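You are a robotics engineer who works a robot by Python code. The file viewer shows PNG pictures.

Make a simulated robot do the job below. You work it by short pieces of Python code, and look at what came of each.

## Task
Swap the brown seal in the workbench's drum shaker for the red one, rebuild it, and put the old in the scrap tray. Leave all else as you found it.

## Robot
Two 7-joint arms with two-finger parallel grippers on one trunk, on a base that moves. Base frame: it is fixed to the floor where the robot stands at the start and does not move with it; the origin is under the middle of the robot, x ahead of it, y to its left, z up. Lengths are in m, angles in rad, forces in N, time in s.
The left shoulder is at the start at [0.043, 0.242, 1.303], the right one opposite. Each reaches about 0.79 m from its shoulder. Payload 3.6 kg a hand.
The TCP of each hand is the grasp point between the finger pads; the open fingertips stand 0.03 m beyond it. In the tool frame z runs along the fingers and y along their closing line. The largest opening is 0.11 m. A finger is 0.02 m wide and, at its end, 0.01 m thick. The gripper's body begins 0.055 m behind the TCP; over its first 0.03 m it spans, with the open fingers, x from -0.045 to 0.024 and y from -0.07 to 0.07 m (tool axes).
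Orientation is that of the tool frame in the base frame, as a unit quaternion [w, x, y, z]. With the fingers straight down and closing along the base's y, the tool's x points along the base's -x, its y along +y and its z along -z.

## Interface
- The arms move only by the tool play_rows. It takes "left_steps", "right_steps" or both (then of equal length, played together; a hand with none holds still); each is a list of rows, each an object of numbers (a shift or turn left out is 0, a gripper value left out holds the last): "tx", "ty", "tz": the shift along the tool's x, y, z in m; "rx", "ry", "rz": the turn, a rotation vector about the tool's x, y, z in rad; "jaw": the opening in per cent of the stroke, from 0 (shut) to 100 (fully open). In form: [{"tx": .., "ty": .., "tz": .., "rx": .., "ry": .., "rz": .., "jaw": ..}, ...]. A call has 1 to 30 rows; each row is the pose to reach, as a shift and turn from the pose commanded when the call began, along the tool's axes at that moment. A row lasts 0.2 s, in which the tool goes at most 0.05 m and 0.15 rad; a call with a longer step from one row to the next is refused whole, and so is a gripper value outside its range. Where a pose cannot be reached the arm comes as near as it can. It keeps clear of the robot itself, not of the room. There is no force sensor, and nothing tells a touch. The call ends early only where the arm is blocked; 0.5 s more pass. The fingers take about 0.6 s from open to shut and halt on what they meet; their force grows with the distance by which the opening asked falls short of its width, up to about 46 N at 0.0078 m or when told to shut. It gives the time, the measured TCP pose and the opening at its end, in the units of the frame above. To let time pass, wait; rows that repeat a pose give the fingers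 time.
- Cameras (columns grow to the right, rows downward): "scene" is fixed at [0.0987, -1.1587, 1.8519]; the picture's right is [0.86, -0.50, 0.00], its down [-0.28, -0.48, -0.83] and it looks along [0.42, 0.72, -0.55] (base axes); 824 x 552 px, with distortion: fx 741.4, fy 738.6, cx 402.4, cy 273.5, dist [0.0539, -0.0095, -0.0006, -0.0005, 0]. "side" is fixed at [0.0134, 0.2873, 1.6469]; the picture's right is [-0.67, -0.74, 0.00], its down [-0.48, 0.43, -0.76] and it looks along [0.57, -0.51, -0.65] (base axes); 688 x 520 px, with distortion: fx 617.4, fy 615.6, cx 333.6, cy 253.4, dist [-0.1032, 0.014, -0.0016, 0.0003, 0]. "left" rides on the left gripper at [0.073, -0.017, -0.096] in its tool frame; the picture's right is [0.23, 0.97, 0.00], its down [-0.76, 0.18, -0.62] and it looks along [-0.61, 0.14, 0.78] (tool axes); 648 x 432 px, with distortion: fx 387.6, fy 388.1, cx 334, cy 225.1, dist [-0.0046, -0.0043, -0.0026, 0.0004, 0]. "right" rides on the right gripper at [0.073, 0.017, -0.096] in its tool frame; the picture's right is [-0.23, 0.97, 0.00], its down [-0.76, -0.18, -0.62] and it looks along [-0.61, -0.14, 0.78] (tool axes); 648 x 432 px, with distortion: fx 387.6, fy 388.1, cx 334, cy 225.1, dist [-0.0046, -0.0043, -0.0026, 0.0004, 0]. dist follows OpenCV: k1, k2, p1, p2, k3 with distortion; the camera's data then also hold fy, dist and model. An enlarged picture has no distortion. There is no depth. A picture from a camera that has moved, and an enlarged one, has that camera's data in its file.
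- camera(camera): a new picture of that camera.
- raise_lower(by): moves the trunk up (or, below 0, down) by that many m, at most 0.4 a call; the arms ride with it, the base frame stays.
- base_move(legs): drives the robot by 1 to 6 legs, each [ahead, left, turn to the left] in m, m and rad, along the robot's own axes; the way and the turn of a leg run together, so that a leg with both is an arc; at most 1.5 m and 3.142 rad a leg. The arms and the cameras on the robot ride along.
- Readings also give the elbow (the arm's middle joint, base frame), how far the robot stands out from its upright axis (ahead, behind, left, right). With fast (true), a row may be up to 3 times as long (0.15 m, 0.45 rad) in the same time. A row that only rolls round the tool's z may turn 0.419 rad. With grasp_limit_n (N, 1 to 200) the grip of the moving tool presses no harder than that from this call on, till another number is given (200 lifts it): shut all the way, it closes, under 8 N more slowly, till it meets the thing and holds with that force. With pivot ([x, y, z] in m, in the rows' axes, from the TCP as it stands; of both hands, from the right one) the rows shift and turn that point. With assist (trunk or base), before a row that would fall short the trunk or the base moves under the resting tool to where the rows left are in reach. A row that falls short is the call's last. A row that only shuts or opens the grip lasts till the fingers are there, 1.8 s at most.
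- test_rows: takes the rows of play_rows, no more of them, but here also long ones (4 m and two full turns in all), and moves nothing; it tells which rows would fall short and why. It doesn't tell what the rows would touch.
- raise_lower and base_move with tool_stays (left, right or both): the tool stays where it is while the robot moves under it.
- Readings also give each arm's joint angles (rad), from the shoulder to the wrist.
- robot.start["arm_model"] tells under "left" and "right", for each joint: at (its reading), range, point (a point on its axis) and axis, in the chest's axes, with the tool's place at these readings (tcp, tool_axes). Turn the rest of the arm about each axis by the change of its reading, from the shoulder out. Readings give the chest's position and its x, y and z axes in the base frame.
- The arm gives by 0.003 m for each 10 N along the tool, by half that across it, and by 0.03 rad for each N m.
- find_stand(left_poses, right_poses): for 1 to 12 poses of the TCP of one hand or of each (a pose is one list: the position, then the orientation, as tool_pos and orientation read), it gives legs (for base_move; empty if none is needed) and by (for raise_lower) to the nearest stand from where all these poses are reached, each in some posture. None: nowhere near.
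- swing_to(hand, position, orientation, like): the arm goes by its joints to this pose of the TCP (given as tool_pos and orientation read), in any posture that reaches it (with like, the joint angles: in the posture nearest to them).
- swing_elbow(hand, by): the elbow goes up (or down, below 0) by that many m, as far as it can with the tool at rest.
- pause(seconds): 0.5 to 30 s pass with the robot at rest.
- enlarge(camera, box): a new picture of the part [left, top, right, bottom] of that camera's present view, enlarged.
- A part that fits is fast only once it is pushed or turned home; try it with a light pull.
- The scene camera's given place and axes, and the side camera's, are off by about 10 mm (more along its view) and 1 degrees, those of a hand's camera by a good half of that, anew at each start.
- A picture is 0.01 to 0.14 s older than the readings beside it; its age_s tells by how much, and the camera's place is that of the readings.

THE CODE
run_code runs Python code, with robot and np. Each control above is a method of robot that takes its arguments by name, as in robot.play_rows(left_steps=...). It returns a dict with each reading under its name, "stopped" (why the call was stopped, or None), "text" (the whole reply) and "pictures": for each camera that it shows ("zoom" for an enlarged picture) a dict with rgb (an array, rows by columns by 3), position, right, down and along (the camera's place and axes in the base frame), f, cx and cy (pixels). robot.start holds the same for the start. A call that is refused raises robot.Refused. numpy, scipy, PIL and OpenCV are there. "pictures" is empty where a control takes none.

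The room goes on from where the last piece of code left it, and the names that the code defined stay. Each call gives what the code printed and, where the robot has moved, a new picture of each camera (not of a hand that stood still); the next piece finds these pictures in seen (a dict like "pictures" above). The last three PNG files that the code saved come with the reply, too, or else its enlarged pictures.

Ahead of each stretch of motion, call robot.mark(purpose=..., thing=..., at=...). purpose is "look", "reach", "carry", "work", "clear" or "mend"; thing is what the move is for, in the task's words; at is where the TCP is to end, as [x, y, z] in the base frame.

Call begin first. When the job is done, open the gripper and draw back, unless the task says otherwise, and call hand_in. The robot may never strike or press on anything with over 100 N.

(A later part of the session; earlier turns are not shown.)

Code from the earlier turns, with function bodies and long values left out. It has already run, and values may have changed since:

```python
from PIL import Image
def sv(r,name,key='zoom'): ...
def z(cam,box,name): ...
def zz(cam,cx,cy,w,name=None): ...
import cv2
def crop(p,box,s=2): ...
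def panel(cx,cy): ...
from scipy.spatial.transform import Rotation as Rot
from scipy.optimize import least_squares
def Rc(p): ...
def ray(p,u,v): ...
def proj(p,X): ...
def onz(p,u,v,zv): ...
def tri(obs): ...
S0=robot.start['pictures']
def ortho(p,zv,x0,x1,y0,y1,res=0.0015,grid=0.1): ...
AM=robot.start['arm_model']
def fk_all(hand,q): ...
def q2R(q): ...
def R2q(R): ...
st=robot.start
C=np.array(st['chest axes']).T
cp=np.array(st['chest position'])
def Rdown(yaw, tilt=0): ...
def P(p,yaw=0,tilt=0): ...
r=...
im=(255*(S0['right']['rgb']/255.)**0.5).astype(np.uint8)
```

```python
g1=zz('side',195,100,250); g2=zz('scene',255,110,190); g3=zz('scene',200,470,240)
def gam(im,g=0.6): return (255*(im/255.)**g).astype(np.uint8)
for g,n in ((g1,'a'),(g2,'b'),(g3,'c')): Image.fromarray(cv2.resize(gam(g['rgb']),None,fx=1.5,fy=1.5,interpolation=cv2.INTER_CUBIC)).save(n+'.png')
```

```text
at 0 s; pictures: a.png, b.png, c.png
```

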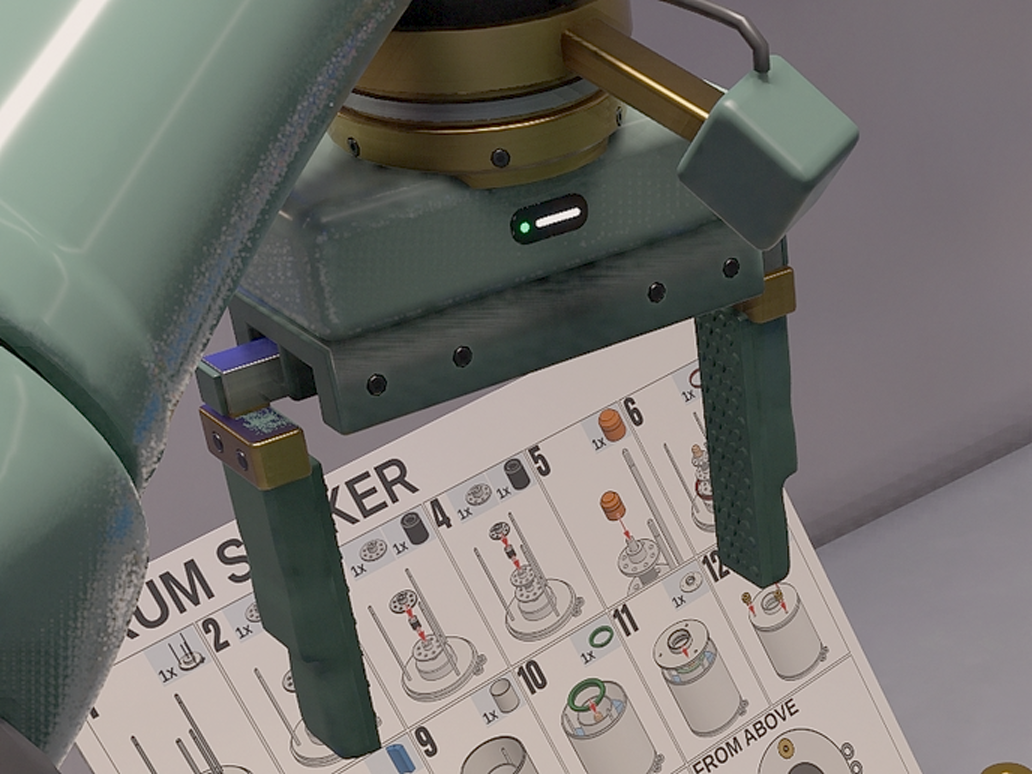

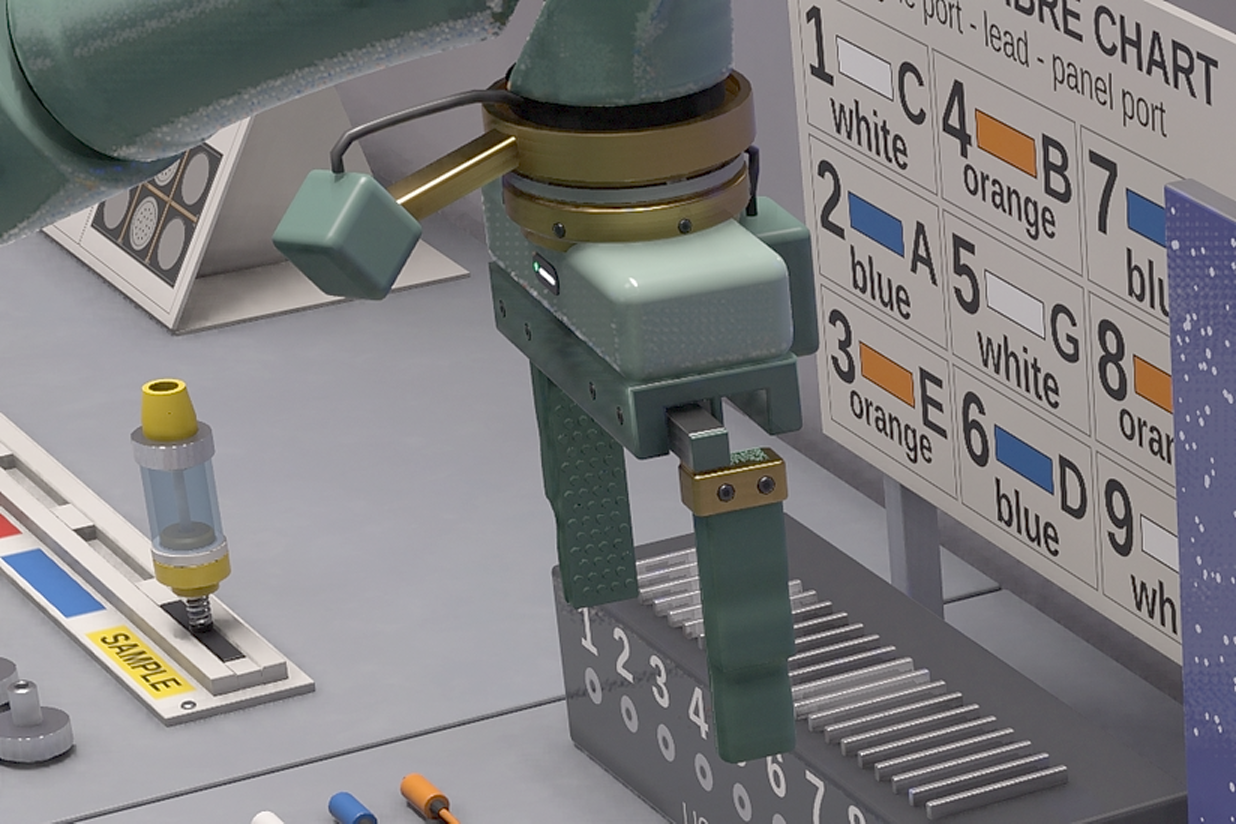

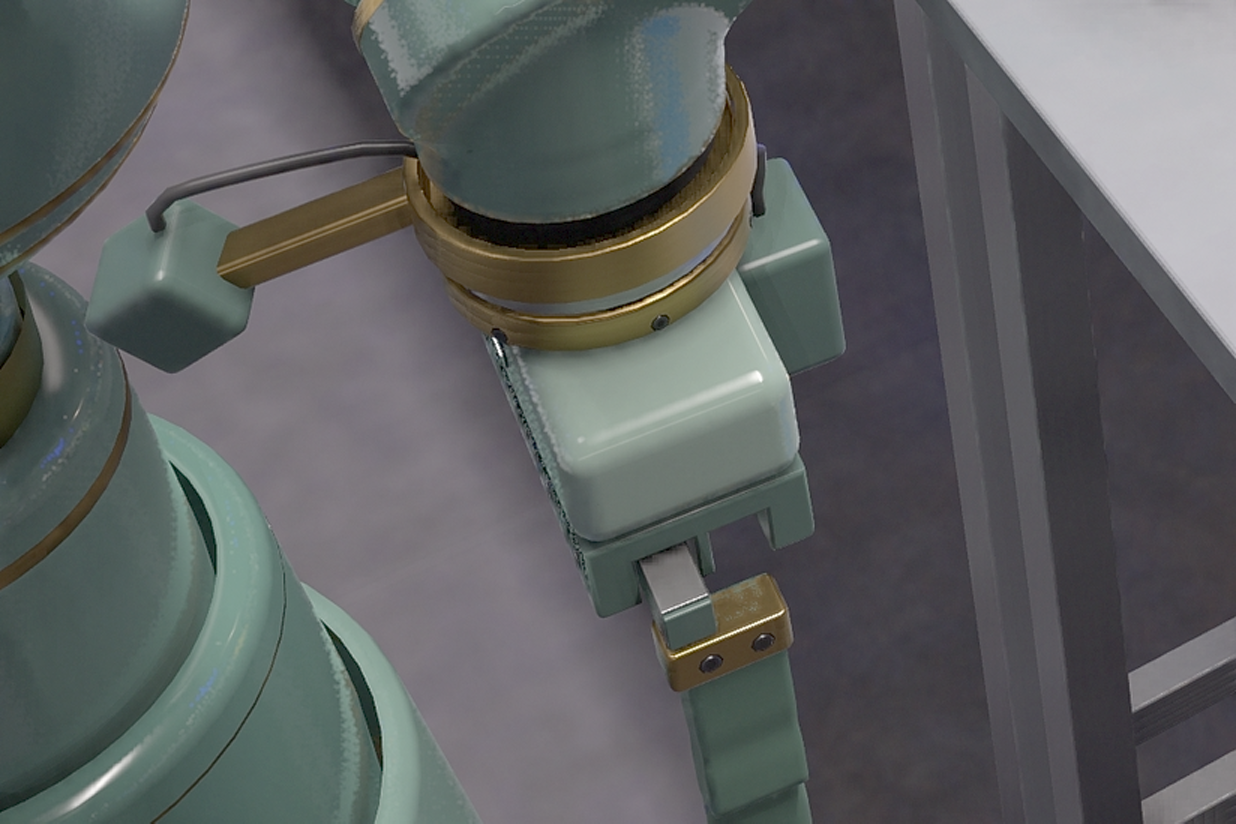

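```python
LOG=[]; LAST=robot.start
def rec(r,tag=''):
    global LAST
    LAST=r
    LOG.append((tag,{k:v for k,v in r.items() if k not in('pictures','text')}))
    if r.get('stopped'): print('STOPPED',tag,r['stopped'])
    return r
robot.mark(purpose='reach',thing='drum shaker',at=[0.62,-0.35,1.12])
r=rec(robot.base_move(legs=[[0.21,-0.30,0.0]]),'base'); print(r['text'])
r=rec(robot.raise_lower(by=-0.10),'trunk'); print(r['text'])
```

```text
t: 3.5
left_tool_pos: [0.6981, -0.2735, 1.3589]
left_orientation: [0.001, 0.002, 1.0, 0.0]
left_finger_gap: 0.1103
left_joint angles: [2.061, 0.094, -1.417, 1.04, 2.861, -2.522, 2.037]
left_elbow: [0.5353, -0.0552, 1.4389]
right_tool_pos: [0.3894, -0.8697, 1.1888]
right_orientation: [-0.001, 0.002, 1.0, 0.001]
right_finger_gap: 0.1101
right_joint angles: [1.679, 0.211, 1.333, 2.042, 0.66, 2.182, 0.105]
right_elbow: [0.5493, -0.6345, 1.3237]
trunk travel left (down, up): [-0.418, 0.346]
robot x, y, heading: [0.21, -0.2962, -0.011]
stands out: [0.544, 0.325, 0.312, 0.64]
chest position: [0.2342, -0.2994, 1.3039]
chest axes: [[0.998, -0.0044, -0.0637], [0.0044, 1.0, 0.0006], [0.0637, -0.0008, 0.998]]
t: 5.2
left_tool_pos: [0.7148, -0.2721, 1.2399]
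left_orientation: [-0.02, 0.0, 1.0, -0.003]
left_finger_gap: 0.1103
left_joint angles: [2.101, 0.119, -1.438, 1.096, 2.859, -2.471, 2.03]
left_elbow: [0.5649, -0.0474, 1.3276]
right_tool_pos: [0.388, -0.8676, 1.0897]
right_orientation: [0.0, 0.002, 1.0, 0.001]
right_finger_gap: 0.1101
right_joint angles: [1.751, 0.262, 1.325, 2.077, 0.651, 2.18, 0.019]
right_elbow: [0.568, -0.6487, 1.2223]
trunk travel left (down, up): [-0.318, 0.446]
robot x, y, heading: [0.2098, -0.2961, -0.011]
stands out: [0.57, 0.325, 0.32, 0.64]
chest position: [0.2568, -0.2974, 1.2058]
chest axes: [[0.9914, -0.0044, -0.1307], [0.0044, 1.0, 0.0001], [0.1307, -0.0007, 0.9914]]
the left hand was carried 0.017 m aside
at 5 s; pictures: scene, right, left, side
```

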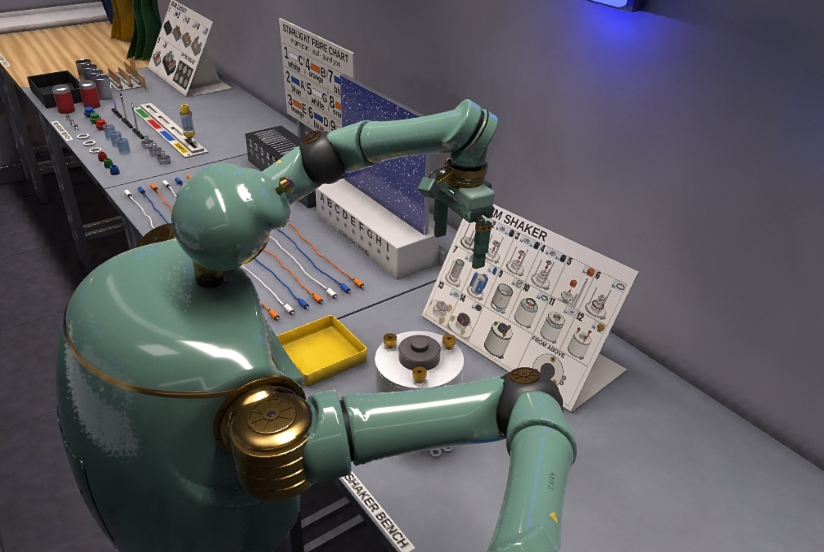

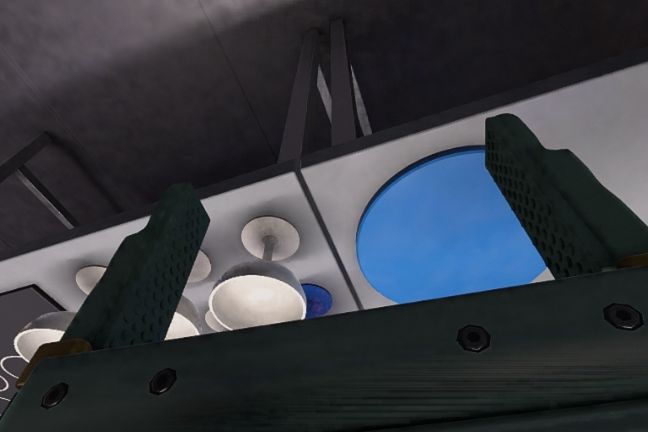

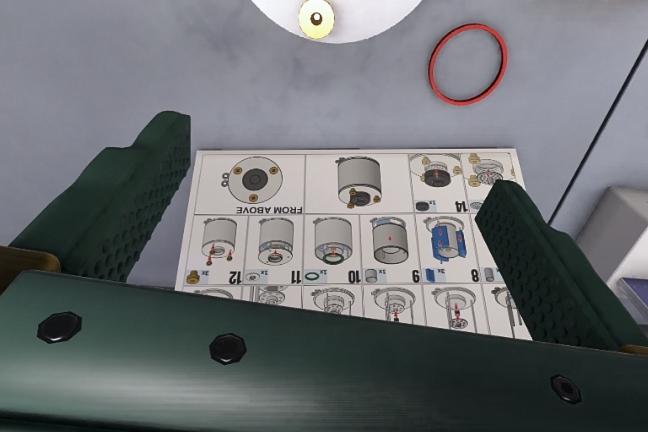

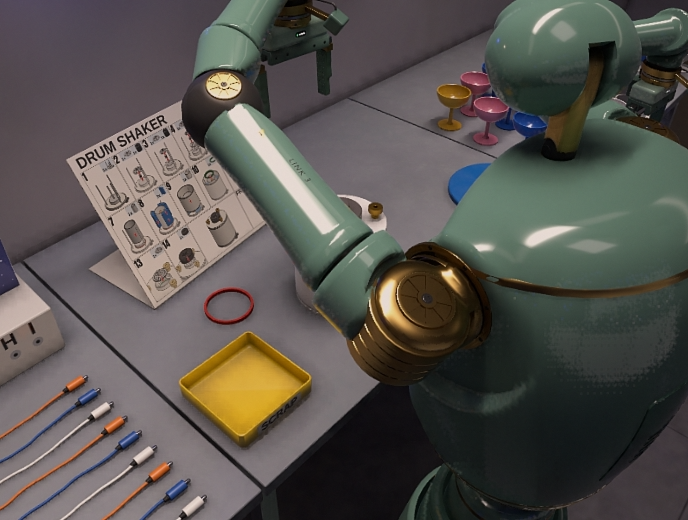

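```python
PICS=[]
def keep(p,tag,hand=None):
    p=dict(p); p['tag']=tag; p['state']=LOG[-1][1] if LOG else None; p['hand']=hand; PICS.append(p); return p
L0=keep(S0['left'],'L0','left'); L0['state']={k:v for k,v in robot.start.items() if k not in('pictures','text')}
L1=keep(seen['left'],'L1','left'); R1=keep(seen['right'],'R1','right')
def rot180(p,n,s=1.6): Image.fromarray(cv2.resize(p['rgb'][::-1,::-1],None,fx=s,fy=s,interpolation=cv2.INTER_CUBIC)).save(n)
rot180(zz('left',445,250,130),'a.png'); rot180(zz('left',330,245,150),'b.png'); rot180(zz('left',240,205,170),'c.png')
```

```text
at 5 s; pictures: a.png, b.png, c.png
```

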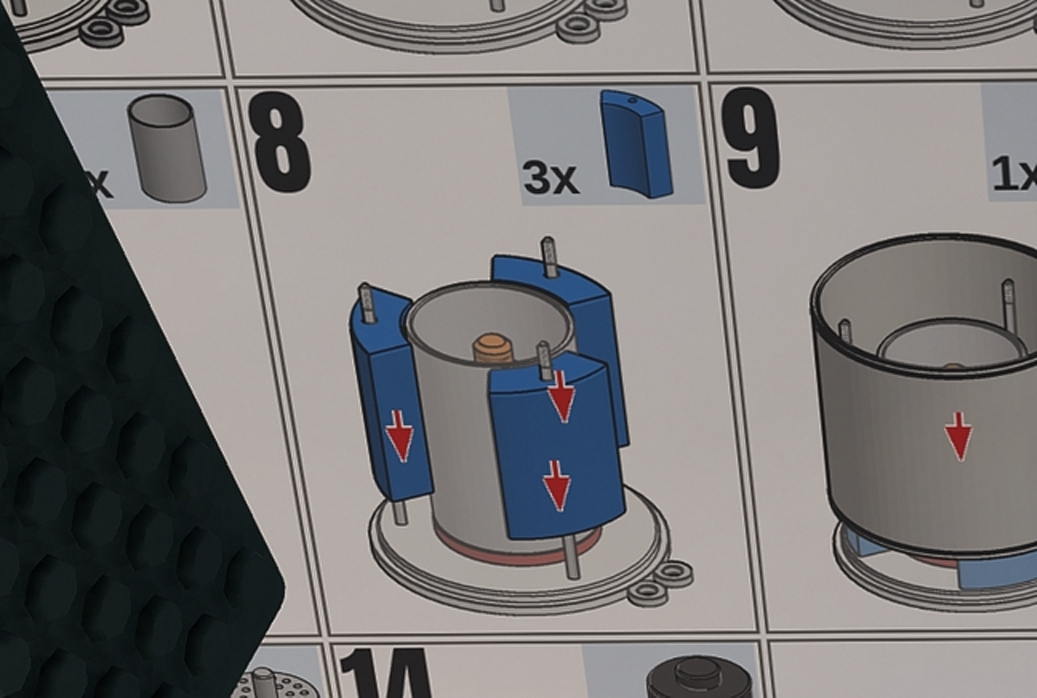

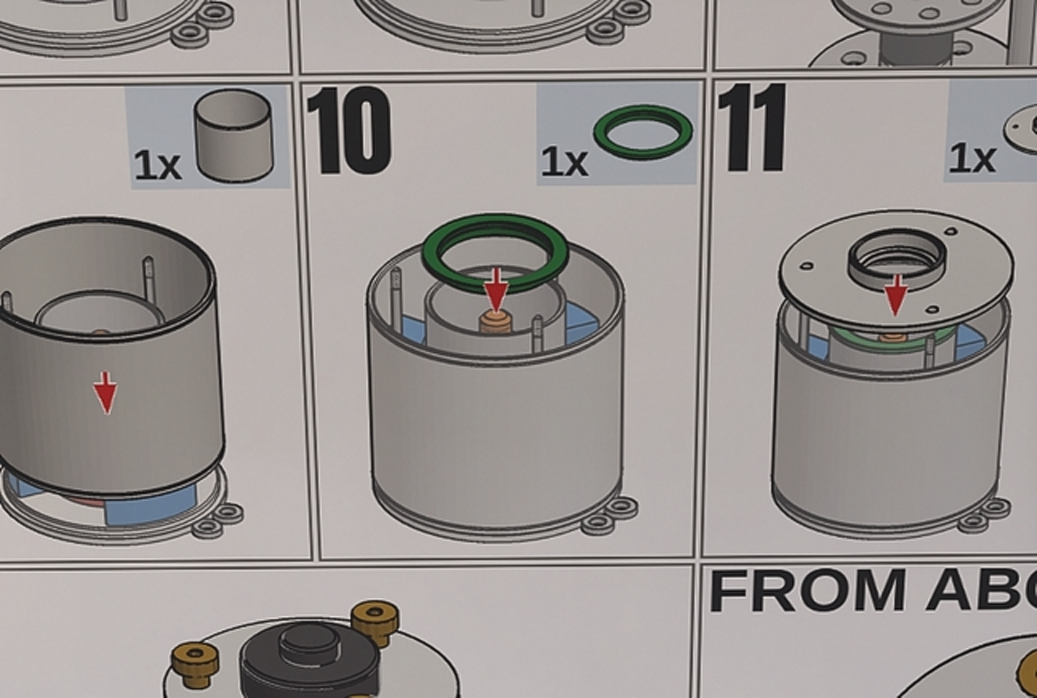

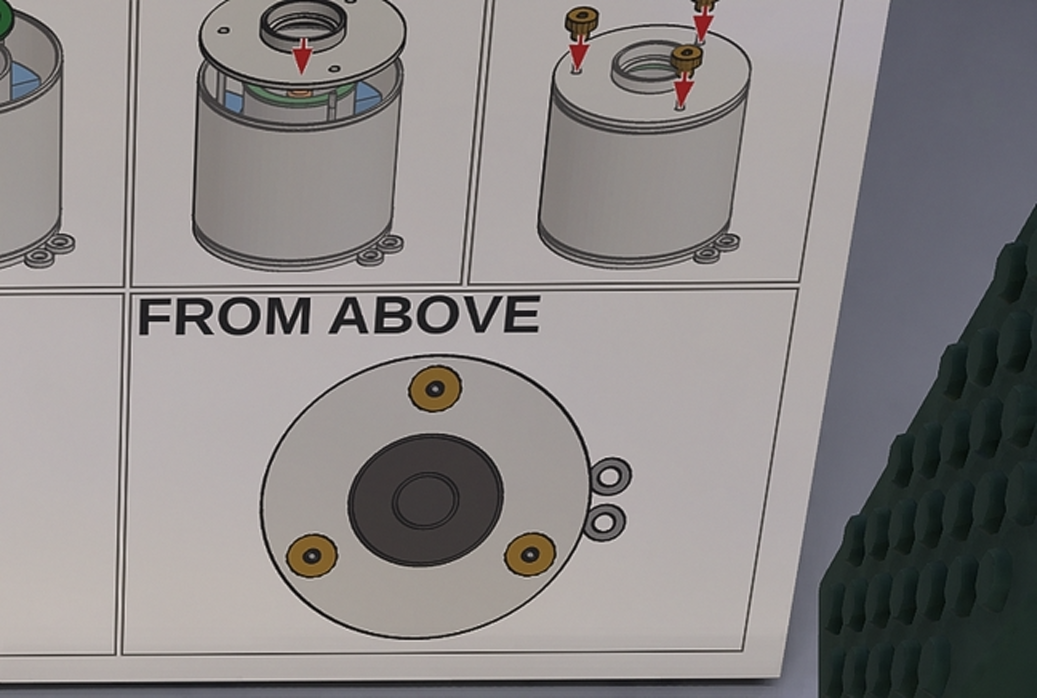

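```python
def chest():
    C=np.array(LAST['chest axes']).T; U,_,Vt=np.linalg.svd(C); return np.array(LAST['chest position']),U@Vt
def fkw(hand,q):
    cp,C=chest(); p,R,pts,axs=fk_all(hand,q); return C@p+cp,C@R,pts@C.T+cp,axs@C.T
def ik(hand,p,R,q0,w=0.01):
    lim=np.array(AM[hand]['range']); q0=np.clip(q0,lim[:,0]+1e-3,lim[:,1]-1e-3)
    def f(q):
        pp,RR,_,_=fkw(hand,q); return np.r_[(pp-p)*3,Rot.from_matrix(RR@R.T).as_rotvec(),w*0.1*(q-q0)]
    s=least_squares(f,q0,bounds=(lim[:,0],lim[:,1]),max_nfev=60)
    return s.x,np.linalg.norm(s.fun[:6]),np.min(np.minimum(s.x-lim[:,0],lim[:,1]-s.x))
def iks(hand,p,R,n=40,seed=0):
    rng=np.random.default_rng(seed); lim=np.array(AM[hand]['range']); out=[]
    for i in range(n):
        q,e,m=ik(hand,np.array(p),R,rng.uniform(lim[:,0],lim[:,1]))
        if e<2e-3: out.append((q,m,fkw(hand,q)[2][3]))
    return out
D=np.pi/180
print('left wait')
for q,m,e in sorted(iks('left',[0.61,-0.04,1.03],Rdown(-80*D,30*D)),key=lambda a:a[2][2]): print(q.round(2),round(m,2),e.round(2))
print('right nut')
for q,m,e in sorted(iks('right',[0.61,-0.35,1.04],Rdown(60*D)),key=lambda a:a[2][2]): print(q.round(2),round(m,2),e.round(2))
```

```text
left wait
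[ 0.55  0.62  0.04  2.16  2.69 -2.86  0.69] 0.0 [0.41 0.13 0.98]
[ 0.55  0.67  0.01  2.16 -2.86  2.69  1.4 ] 0.0 [0.4  0.14 0.99]
[ 0.61  0.99 -0.24  2.16 -2.24  2.04  1.88] 0.35 [0.38 0.2  1.06]
[ 0.64  1.05 -0.31  2.16 -2.15  1.94  1.94] 0.35 [0.38 0.21 1.08]
[ 0.64  1.06 -0.31  2.16  2.25 -1.93  0.05] 0.35 [0.38 0.21 1.08]
[ 0.67  1.1  -0.36  2.16  2.24 -1.87  0.02] 0.35 [0.38 0.22 1.09]
[ 0.71  1.14 -0.43  2.16  2.23 -1.8  -0.02] 0.35 [0.38 0.22 1.1 ]
[ 0.72  1.14 -0.44  2.16  2.23 -1.79 -0.02] 0.35 [0.38 0.22 1.1 ]
[ 1.29  1.33 -1.14  2.16 -1.75  1.44  2.1 ] 0.35 [0.37 0.24 1.17]
[-0.95  1.83  0.99  2.16  2.27 -1.17 -0.39] 0.2 [0.38 0.24 1.24]
[-0.89  1.84  0.92  2.16 -1.49  1.14  2.11] 0.26 [0.38 0.24 1.24]
[-0.78  1.86  0.78  2.16 -1.44  1.1   2.11] 0.35 [0.38 0.24 1.25]
[-0.69  1.89  0.68  2.16 -1.4   1.05  2.1 ] 0.35 [0.38 0.23 1.27]
[-0.62  1.93  0.58  2.16 -1.35  1.    2.09] 0.35 [0.38 0.23 1.28]
[ 2.53  1.21 -2.57  2.16 -1.34  1.    2.08] 0.0 [0.38 0.23 1.28]
[ 2.39 -0.4   2.39  2.16  0.93  1.62 -0.18] 0.0 [ 0.52 -0.16  1.37]
[ 2.39 -0.4   2.39  2.16  0.93  1.62 -0.18] 0.0 [ 0.52 -0.16  1.37]
[ 2.39 -0.4   2.39  2.16  0.93  1.62 -0.18] 0.0 [ 0.52 -0.16  1.37]
[ 2.39 -0.4   2.39  2.16  0.93  1.62 -0.18] 0.0 [ 0.52 -0.16  1.37]
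[ 2.39 -0.4   2.39  2.16 -1.25 -1.62 -2.36] 0.0 [ 0.52 -0.16  1.37]
[ 2.41 -0.38  2.41  2.16  0.93  1.58 -0.16] 0.02 [ 0.52 -0.15  1.38]
[-0.35  2.47 -0.01  2.16 -0.28  0.56  1.4 ] 0.09 [0.42 0.14 1.41]
[ 2.53 -0.23  2.57  2.16 -1.48 -1.33 -2.41] 0.0 [ 0.5  -0.11  1.41]
[ 2.53 -0.23  2.57  2.16 -1.48 -1.33 -2.41] 0.0 [ 0.5  -0.11  1.41]
right nut
[ 1.31  0.29 -1.06  1.95  2.63 -2.86  1.75] 0.0 [ 0.56 -0.6   1.1 ]
[ 1.36  0.31 -1.11  1.95  2.51 -2.69  1.6 ] 0.18 [ 0.57 -0.61  1.11]
[ 1.37  0.32 -1.12  1.95 -2.86  2.65  2.5 ] 0.0 [ 0.57 -0.61  1.12]
[ 1.37  0.32 -1.12  1.95 -2.86  2.65  2.5 ] 0.0 [ 0.57 -0.61  1.12]
[ 1.51  0.37 -1.27  1.95 -2.53  2.34  2.76] 0.24 [ 0.57 -0.63  1.15]
[ 1.55  0.38 -1.32  1.95 -2.45  2.27  2.81] 0.19 [ 0.57 -0.63  1.16]
[ 1.6   0.39 -1.37  1.95  2.31 -2.19  1.27] 0.55 [ 0.57 -0.63  1.18]
[ 1.68  0.4  -1.46  1.95  2.28 -2.06  1.19] 0.56 [ 0.57 -0.64  1.2 ]
[ 1.72  0.41 -1.51  1.95  2.28 -2.    1.15] 0.56 [ 0.57 -0.64  1.21]
[ 1.78  0.41 -1.57  1.95  2.27 -1.92  1.11] 0.56 [ 0.57 -0.64  1.23]
[ 1.92  0.4  -1.72  1.95  2.26 -1.73  1.  ] 0.56 [ 0.57 -0.63  1.26]
[ 2.66 -0.1  -2.57  1.95 -0.61  0.76  2.76] 0.0 [ 0.47 -0.49  1.44]
at 5 s; pictures: none, as the robot has not moved
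```

```python
def jpath(hand,q1):
    q0=np.array(LAST[hand+'_joint angles'])
    for s in np.linspace(0,1,9):
        p,R,pts,_=fkw(hand,q0+(q1-q0)*s); print(round(s,2),'tip',(p+0.03*R[:,2]).round(3),'z',R[:,2].round(2),'elbow',pts[3].round(2),'wrist',pts[5].round(2))
pLw=np.array([0.61,-0.04,1.03]);RLw=Rdown(-80*D,30*D)
qL,e,m=ik('left',pLw,RLw,np.array([0.64,1.06,-0.31,2.16,2.25,-1.93,0.05]));print(qL,e,m); jpath('left',qL)
pR=np.array([0.61,-0.33,1.14]);RR=Rdown(0)
for q0 in ([1.8,0.4,-1.57,1.95,2.27,-1.92,2.1],[1.8,0.4,-1.57,1.95,-2.27,1.92,-2.4]):
    qR,e,m=ik('right',pR,RR,np.array(q0));print(qR,e,m); jpath('right',qR)
```

```text
[ 0.6429  1.0582 -0.3121  2.1608  2.2514 -1.9317  0.0493] 1.3730189006823377e-08 0.35250630809150074
0.0 tip [ 0.713 -0.271  1.211] z [-0.04 -0.01 -1.  ] elbow [ 0.56 -0.05  1.33] wrist [ 0.72 -0.27  1.43]
0.12 tip [ 0.708 -0.259  1.17 ] z [-0.14 -0.14 -0.98] elbow [ 0.58 -0.01  1.28] wrist [ 0.74 -0.23  1.39]
0.25 tip [ 0.701 -0.241  1.136] z [-0.19 -0.28 -0.94] elbow [0.58 0.03 1.23] wrist [ 0.74 -0.18  1.34]
0.38 tip [ 0.694 -0.217  1.105] z [-0.21 -0.39 -0.89] elbow [0.57 0.06 1.18] wrist [ 0.74 -0.13  1.3 ]
0.5 tip [ 0.685 -0.188  1.078] z [-0.19 -0.49 -0.85] elbow [0.54 0.1  1.13] wrist [ 0.73 -0.08  1.27]
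0.62 tip [ 0.673 -0.154  1.053] z [-0.14 -0.55 -0.83] elbow [0.51 0.13 1.1 ] wrist [ 0.7  -0.03  1.23]
0.75 tip [ 0.656 -0.119  1.032] z [-0.06 -0.57 -0.82] elbow [0.47 0.16 1.08] wrist [0.67 0.01 1.21]
0.88 tip [ 0.636 -0.085  1.015] z [ 0.01 -0.55 -0.84] elbow [0.42 0.19 1.07] wrist [0.63 0.04 1.2 ]
1.0 tip [ 0.613 -0.055  1.004] z [ 0.09 -0.49 -0.87] elbow [0.38 0.21 1.08] wrist [0.59 0.05 1.19]
[ 2.0313  0.3321 -1.5343  1.8208  2.5696 -1.9974  2.1606] 8.387936871120378e-07 0.292744300623216
0.0 tip [ 0.387 -0.867  1.061] z [ 0. -0. -1.] elbow [ 0.57 -0.65  1.23] wrist [ 0.39 -0.87  1.28]
0.12 tip [ 0.318 -0.948  1.212] z [-0.34 -0.53 -0.78] elbow [ 0.57 -0.65  1.24] wrist [ 0.39 -0.83  1.38]
0.25 tip [ 0.276 -0.942  1.434] z [-0.57 -0.8  -0.16] elbow [ 0.56 -0.64  1.26] wrist [ 0.4  -0.77  1.47]
0.38 tip [ 0.279 -0.797  1.644] z [-0.64 -0.55  0.54] elbow [ 0.56 -0.64  1.28] wrist [ 0.42 -0.68  1.53]
0.5 tip [ 0.333 -0.549  1.735] z [-0.51  0.13  0.85] elbow [ 0.56 -0.63  1.29] wrist [ 0.45 -0.58  1.55]
0.62 tip [ 0.419 -0.308  1.657] z [-0.27  0.78  0.56] elbow [ 0.56 -0.62  1.3 ] wrist [ 0.48 -0.48  1.53]
0.75 tip [ 0.507 -0.183  1.46 ] z [-0.06  0.99 -0.13] elbow [ 0.56 -0.62  1.3 ] wrist [ 0.52 -0.4   1.49]
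0.88 tip [ 0.572 -0.206  1.249] z [ 0.03  0.64 -0.76] elbow [ 0.56 -0.61  1.3 ] wrist [ 0.56 -0.35  1.42]
1.0 tip [ 0.61 -0.33  1.11] z [ 0.  0. -1.] elbow [ 0.56 -0.61  1.3 ] wrist [ 0.61 -0.33  1.33]
[ 1.9319  0.3233 -1.4219  1.8208 -2.0432  2.1431 -2.3531] 5.173233263109881e-07 0.6488325511299311
0.0 tip [ 0.387 -0.867  1.061] z [ 0. -0. -1.] elbow [ 0.57 -0.65  1.23] wrist [ 0.39 -0.87  1.28]
0.12 tip [ 0.328 -0.851  1.17 ] z [-0.3  -0.08 -0.95] elbow [ 0.57 -0.65  1.24] wrist [ 0.39 -0.83  1.38]
0.25 tip [ 0.286 -0.789  1.278] z [-0.56 -0.08 -0.83] elbow [ 0.57 -0.64  1.25] wrist [ 0.41 -0.77  1.46]
0.38 tip [ 0.271 -0.685  1.363] z [-0.72  0.01 -0.7 ] elbow [ 0.57 -0.64  1.27] wrist [ 0.43 -0.69  1.52]
0.5 tip [ 0.29  -0.555  1.401] z [-0.76  0.17 -0.63] elbow [ 0.57 -0.63  1.27] wrist [ 0.46 -0.59  1.54]
0.62 tip [ 0.342 -0.428  1.383] z [-0.68  0.32 -0.66] elbow [ 0.57 -0.62  1.28] wrist [ 0.49 -0.5   1.53]
0.75 tip [ 0.422 -0.336  1.313] z [-0.49  0.37 -0.79] elbow [ 0.57 -0.62  1.28] wrist [ 0.53 -0.42  1.49]
0.88 tip [ 0.515 -0.301  1.212] z [-0.25  0.26 -0.93] elbow [ 0.57 -0.61  1.28] wrist [ 0.57 -0.36  1.42]
1.0 tip [ 0.61 -0.33  1.11] z [ 0.  0. -1.] elbow [ 0.57 -0.61  1.28] wrist [ 0.61 -0.33  1.33]
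at 5 s; pictures: none, as the robot has not moved
```

```python
CMD={}; JAW={'left':100.,'right':100.}
def swing(hand,p,R,like=None,tag=''):
    kw={} if like is None else {'like':[float(a) for a in like]}
    r=rec(robot.swing_to(hand=hand,position=[float(a) for a in p],orientation=R2q(R),**kw),tag)
    CMD[hand]=(np.array(p,float),R.copy()); LOG[-1][1]['cmd']=dict(CMD); return r
def show(hand,r=None):
    r=r or LAST; p=np.array(r[hand+'_tool_pos']); R=q2R(r[hand+'_orientation'])
    print(hand,'t',r['t'],'pos',p,'err mm',((p-CMD[hand][0])*1000).round(1),'rot err mrad',(Rot.from_matrix(R@CMD[hand][1].T).as_rotvec()*1000).round(0),'gap',r[hand+'_finger_gap'],'q',np.round(r[hand+'_joint angles'],2),'elbow',np.round(r[hand+'_elbow'],2),'chest z',r['chest position'][2])
robot.mark(purpose='clear',thing='drum shaker',at=pLw.tolist())
r=swing('left',pLw,RLw,qL,'Lwait'); show('left')
pR=np.array([0.615,-0.32,1.13]);RR=Rdown(-2*D)
qR,e,m=ik('right',pR,RR,qR)
robot.mark(purpose='reach',thing='black cap of the drum shaker',at=pR.tolist())
try:
    r=swing('right',pR,RR,qR,'Rover'); show('right'); print(r['text'])
except robot.Refused as ex: print('refused',ex)
```

```text
left t 8.2 pos [ 0.6086 -0.0395  1.0295] err mm [-1.4  0.5 -0.5] rot err mrad [-1.  5.  2.] gap 0.1103 q [ 0.67  1.1  -0.35  2.16  2.25 -1.87  0.02] elbow [0.38 0.21 1.09] chest z 1.2057
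right t 13.5 pos [ 0.6146 -0.3191  1.129 ] err mm [-0.4  0.9 -1. ] rot err mrad [-2. -2.  3.] gap 0.1101 q [ 1.95  0.29 -1.46  1.79 -2.02  2.09 -2.3 ] elbow [ 0.57 -0.6   1.28] chest z 1.2032
t: 13.5
left_tool_pos: [0.6089, -0.0392, 1.0293]
left_orientation: [0.197, 0.62, 0.741, -0.167]
left_finger_gap: 0.1103
left_joint angles: [0.674, 1.105, -0.353, 2.164, 2.255, -1.874, 0.021]
left_elbow: [0.3799, 0.2177, 1.0874]
right_tool_pos: [0.6146, -0.3191, 1.129]
right_orientation: [0.001, 0.016, 1.0, -0.001]
right_finger_gap: 0.1101
right_joint angles: [1.948, 0.286, -1.459, 1.787, -2.018, 2.094, -2.297]
right_elbow: [0.574, -0.6049, 1.2787]
trunk travel left (down, up): [-0.318, 0.446]
robot x, y, heading: [0.2099, -0.2961, -0.011]
stands out: [0.47, 0.325, 0.594, 0.356]
chest position: [0.2585, -0.2979, 1.2032]
chest axes: [[0.991, -0.0044, -0.1339], [0.0044, 1.0, -0.0002], [0.1339, -0.0004, 0.991]]
at 13 s; pictures: scene, right, left, side
```

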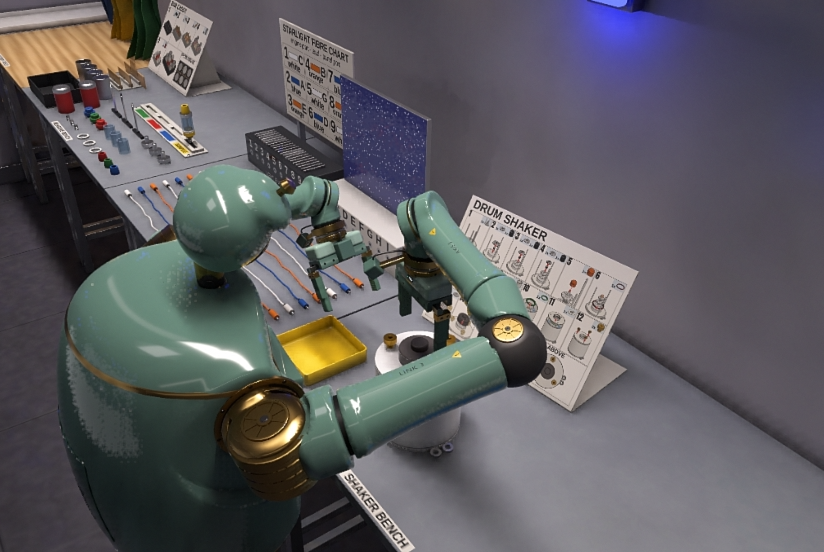

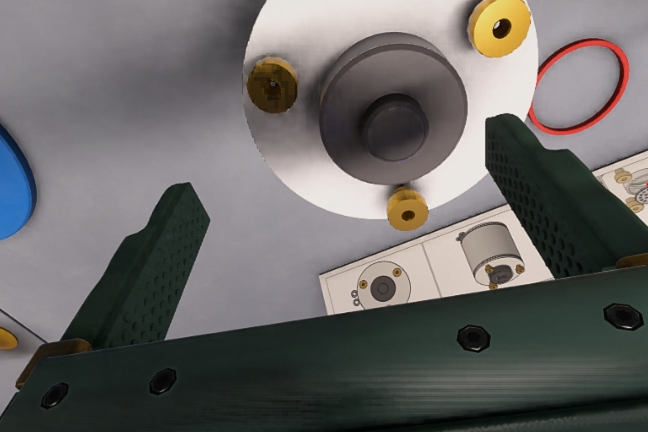

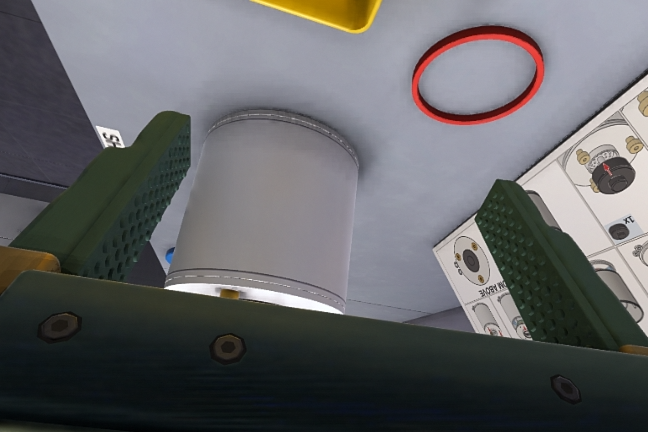

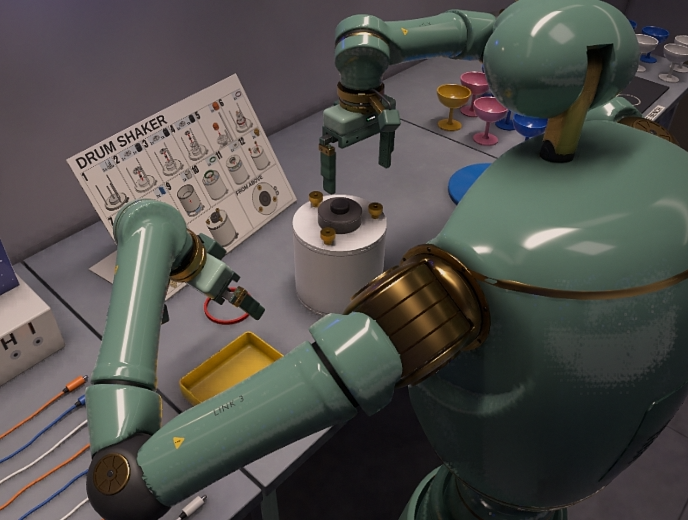

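```python
SZ={'scene':(824,552),'side':(688,520),'left':(648,432),'right':(648,432)}
def hires(cam,s=3,box=None,tag=None):
    W,H=SZ[cam]; b=S0[cam]; box=box or [0,0,W,H]
    f=b['f']*s; cx=(b['cx']-box[0])*s; cy=(b['cy']-box[1])*s
    w,h=int((box[2]-box[0])*s),int((box[3]-box[1])*s)
    out=np.zeros((h,w,3),np.float32); wt=np.zeros((h,w),np.float32)
    tw,th=int(W/s),int(H/s)
    nx=max(1,int(np.ceil((box[2]-box[0]-tw)/(tw*0.88)))+1); ny=max(1,int(np.ceil((box[3]-box[1]-th)/(th*0.88)))+1)
    for x0 in np.linspace(box[0],max(box[0],box[2]-tw),nx):
        for y0 in np.linspace(box[1],max(box[1],box[3]-th),ny):
            x0=min(int(x0),W-tw);y0=min(int(y0),H-th)
            t=robot.enlarge(camera=cam,box=[x0,y0,x0+tw,y0+th])['pictures']['zoom']
            k=f/t['f']; M=np.array([[k,0,cx-k*t['cx']],[0,k,cy-k*t['cy']]])
            hh,ww=t['rgb'].shape[:2]
            m=np.minimum.outer(np.minimum(np.arange(hh),np.arange(hh)[::-1]),np.minimum(np.arange(ww),np.arange(ww)[::-1])).astype(np.float32)
            m=np.clip(m-1,0,20)
            mw=cv2.warpAffine(m,M,(w,h)); out+=cv2.warpAffine(t['rgb'].astype(np.float32),M,(w,h),flags=cv2.INTER_CUBIC)*mw[...,None]; wt+=mw
    p={k:t[k] for k in('position','right','down','along')}; p.update(f=f,cx=cx,cy=cy,rgb=np.clip(out/np.maximum(wt,1e-6)[...,None],0,255).astype(np.uint8),cam=cam,tag=tag,state=LOG[-1][1],cmd=dict(CMD))
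    if tag: HP[tag]=p
    return p
HP={}
def view(p,box=None,s=None,name='a.png',curves=(),pts=(),g=1.0,ticks=True,ret=False):
    h,w=p['rgb'].shape[:2]; box=box or [0,0,w,h]; box=[int(b) for b in box]
    s=s or min(1200/(box[2]-box[0]),900/(box[3]-box[1]))
    M=np.array([[s,0,-box[0]*s],[0,s,-box[1]*s]],float)
    im=cv2.warpAffine(p['rgb'],M,(int((box[2]-box[0])*s),int((box[3]-box[1])*s)),flags=cv2.INTER_CUBIC if s>=1 else cv2.INTER_AREA)
    if g!=1: im=gam(im,g)
    im=np.ascontiguousarray(im)
    cols=[(0,255,0),(255,0,255),(0,255,255),(255,128,0),(255,255,0),(255,0,0)]
    for i,c in enumerate(curves):
        uv=(np.asarray(c)-box[:2])*s; cv2.polylines(im,[np.round(uv*16).astype(np.int32)],False,cols[i%6],1,cv2.LINE_AA,4)
    for i,c in enumerate(pts):
        for uv in np.atleast_2d(c):
            a=(uv-box[:2])*s; cv2.circle(im,(int(a[0]*16),int(a[1]*16)),28,cols[(i+5)%6],-1,cv2.LINE_AA,4)
    if ticks:
        st=[t for t in(5,10,20,50,100,200) if t*s>=55][0]
        for u in range(-(-box[0]//st)*st,box[2],st):
            x=int((u-box[0])*s); cv2.line(im,(x,0),(x,8),(255,255,0),1); cv2.putText(im,str(u),(x+2,20),0,0.4,(255,255,0),1)
        for v in range(-(-box[1]//st)*st,box[3],st):
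            y=int((v-box[1])*s); cv2.line(im,(0,y),(8,y),(255,255,0),1); cv2.putText(im,str(v),(10,y+4),0,0.4,(255,255,0),1)
    if ret: return im
    Image.fromarray(im).save(name)
import time; t0=time.time()
R2=hires('right',3,tag='R2'); L2=hires('left',3,tag='L2'); print(time.time()-t0)
for h,p in (('right',R2),('left',L2)):
    pc,Rr=CMD[h]; print(h,'cam in cmd tool',Rr.T@(p['position']-pc),'\n',Rc(p)@Rr)
    pm,Rm=np.array(LAST[h+'_tool_pos']),q2R(LAST[h+'_orientation']); print('cam in meas tool',Rm.T@(p['position']-pm),'\n',Rc(p)@Rm)
def toolcurve(h,p,X):
    pm,Rm=np.array(LAST[h+'_tool_pos']),q2R(LAST[h+'_orientation']); return proj(p,np.array(X)@Rm.T+pm)
fing=lambda y:[[0.01,y,-0.05],[0.01,y,0.03],[-0.01,y,0.03],[-0.01,y,-0.05]]
view(R2,curves=[toolcurve('right',R2,fing(y)) for y in(-0.055,0.055)],g=0.6)
view(R2,[100,500,700,1100],name='b.png',g=0.45); view(R2,[1400,300,1944,900],name='c.png',g=0.45)
```

```text
30.812581539154053
right cam in cmd tool [ 0.0735  0.0184 -0.0944] 
 [[-0.2248  0.9744  0.0039]
 [-0.7618 -0.1733 -0.6242]
 [-0.6076 -0.1433  0.7812]]
cam in meas tool [ 0.0728  0.0176 -0.0956] 
 [[-0.2277  0.9737  0.0024]
 [-0.7625 -0.1767 -0.6224]
 [-0.6056 -0.1435  0.7827]]
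left cam in cmd tool [ 0.0734 -0.0143 -0.0964] 
 [[ 0.2314  0.9729  0.0001]
 [-0.761   0.1811 -0.6229]
 [-0.6061  0.144   0.7823]]
cam in meas tool [ 0.0724 -0.0133 -0.0964] 
 [[ 0.2282  0.9736 -0.0013]
 [-0.7609  0.1774 -0.6242]
 [-0.6075  0.1434  0.7813]]
at 13 s; pictures: a.png, b.png, c.png
```

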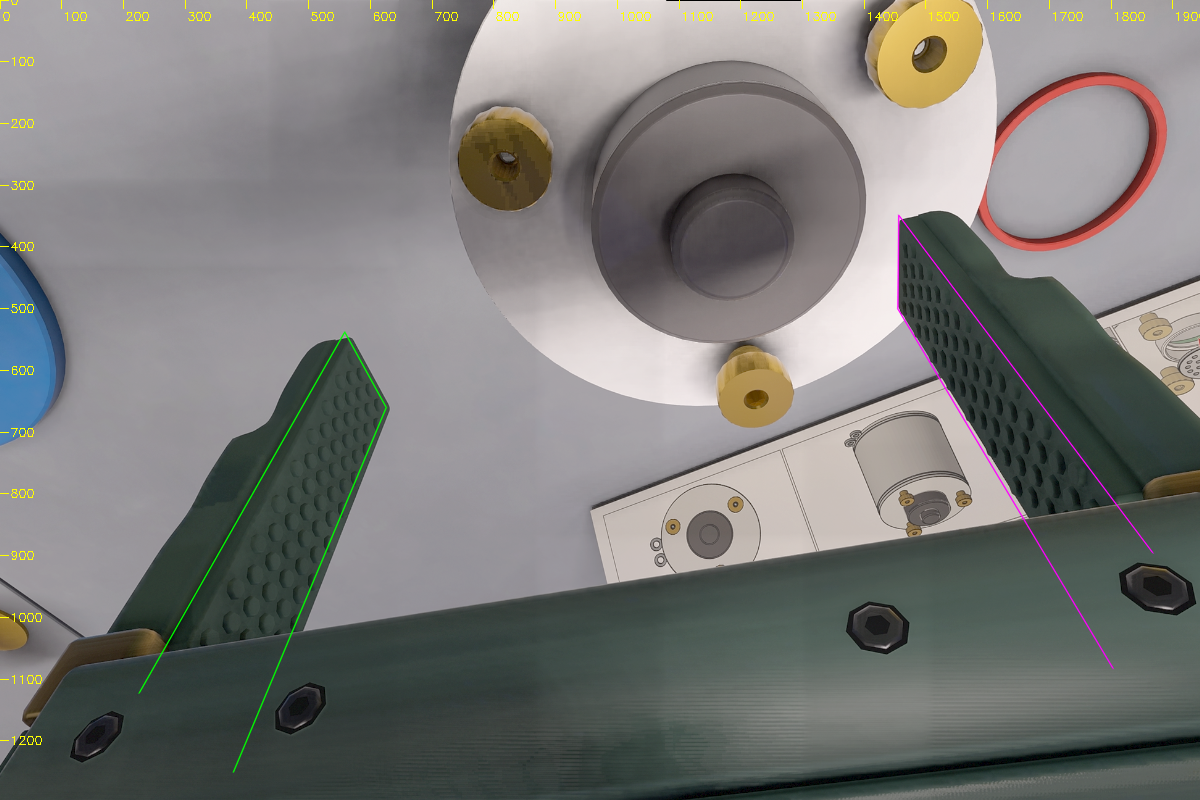

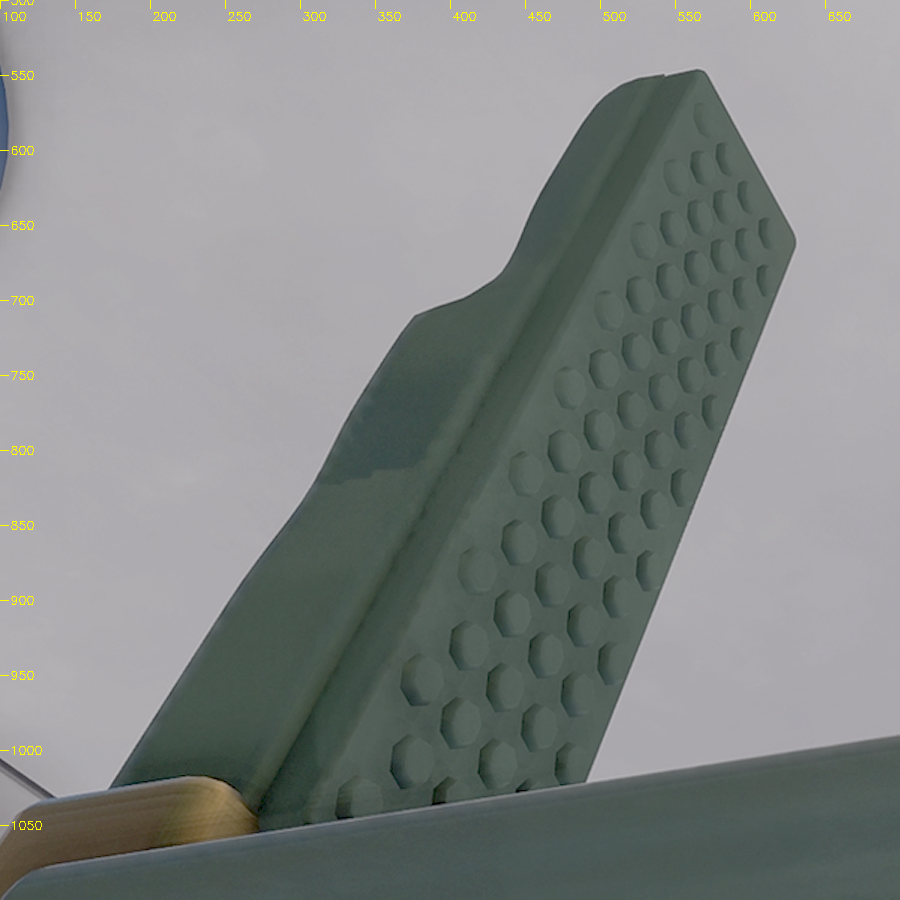

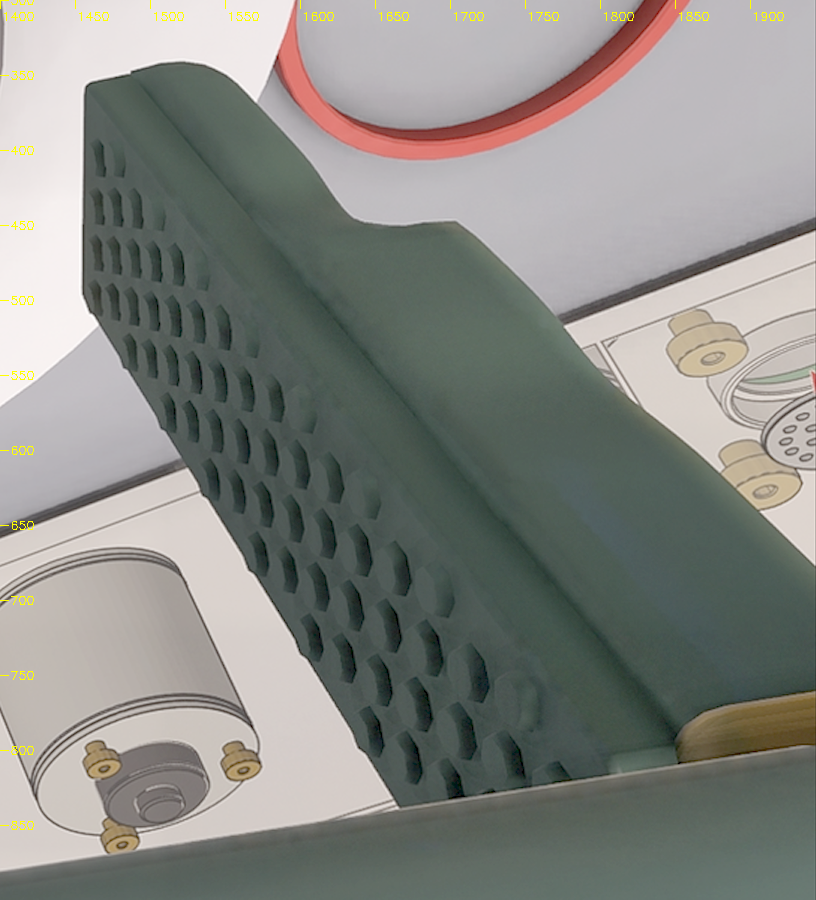

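```python
from scipy.ndimage import map_coordinates, gaussian_filter1d
def circ(c,r,a0=0,a1=360,n=90):
    a=np.radians(np.linspace(a0,a1,n)); return np.c_[c[0]+r*np.cos(a),c[1]+r*np.sin(a),np.full(n,c[2])]
def edges(p,uv,w=6,sig=1.0,minv=3,chan=None):
    uv=np.asarray(uv); t=np.gradient(uv,axis=0); t/=np.linalg.norm(t,axis=1)[:,None]; n=np.c_[t[:,1],-t[:,0]]
    s=np.arange(-w-3,w+3.01,0.25); im=p['rgb']; H,W=im.shape[:2]; out=[]
    x0,y0=np.maximum(np.floor(uv.min(0)-w-8),0).astype(int); x1,y1=np.ceil(uv.max(0)+w+8).astype(int)
    sub=im[y0:y1,x0:x1].astype(np.float32)
    if sub.size==0: return np.zeros((0,2))
    if chan is not None: sub=(sub@np.array(chan,np.float32))[...,None]
    for a,nn,tt in zip(uv,n,t):
        if not(w+4<a[0]<W-w-5 and w+4<a[1]<H-w-5): continue
        P_=a[None,None]+s[None,:,None]*nn+np.array([-1.5,0,1.5])[:,None,None]*tt
        g=0
        for c in range(sub.shape[2]):
            pr=map_coordinates(sub[...,c],[P_[...,1]-y0,P_[...,0]-x0],order=1,mode='nearest').mean(0)
            g=g+(gaussian_filter1d(pr,sig*4,order=1)*4)**2
        g=np.sqrt(g/sub.shape[2]); g[:12]=0; g[-12:]=0; i=np.argmax(g)
        if g[i]>minv and 12<i<len(s)-13: out.append(a+s[i]*nn)
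    return np.array(out).reshape(-1,2)
def rays(p,uv):
    uv=np.atleast_2d(uv); d=np.c_[(uv[:,0]-p['cx'])/p['f'],(uv[:,1]-p['cy'])/p['f'],np.ones(len(uv))]; return d@Rc(p)
def planez(p,uv,zv):
    d=rays(p,uv); o=np.array(p['position']); return o+d*((zv-o[2])/d[:,2])[:,None]
def cres(p,uv,c,r):
    f=lambda q:np.linalg.norm(planez(p,q,c[2])[:,:2]-c[:2],axis=1)
    r0=f(uv); g=np.hypot(f(uv+[0.5,0])-r0,f(uv+[0,0.5])-r0)*2
    return (r0-r)/np.maximum(g,1e-9)
def fitc(p,c,r,arcs=((0,360),),ws=(12,5,3),free='xyr',n=120,chan=None,minv=3,sig=1.0):
    c=np.array(c,float); x=np.r_[c,r]; idx=['xyzr'.index(k) for k in free]
    for w in ws:
        uv=np.vstack([edges(p,proj(p,circ(x[:3],x[3],a,b,max(8,int(n*(b-a)/360)))),w,chan=chan,minv=minv,sig=sig) for a,b in arcs])
        def f(v):
            y=x.copy(); y[idx]=v; return cres(p,uv,y[:3],y[3])
        s=least_squares(f,x[idx],loss='cauchy',f_scale=0.7,x_scale=1e-3); x[idx]=s.x
    ok=np.abs(s.fun)<1.2
    return x,uv[ok],(int(ok.sum()),len(ok),round(float(np.std(s.fun[ok])),2))
zn=1.021
for n_,u,v in [('A',1505,85),('B',1225,645),('C',818,268),('cap',1185,400)]: print(n_,onz(R2,u,v,zn if n_!='cap' else 1.04))
view(R2,[700,0,1650,720],g=0.8)
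D2=hires('side',6,[285,180,399,266],tag='D2'); view(D2,name='b.png')
```

```text
A [ 0.6034 -0.2334  1.021 ]
B [ 0.7033 -0.2924  1.021 ]
C [ 0.6026 -0.3493  1.021 ]
cap [ 0.6343 -0.2921  1.04  ]
at 13 s; pictures: a.png, b.png
```

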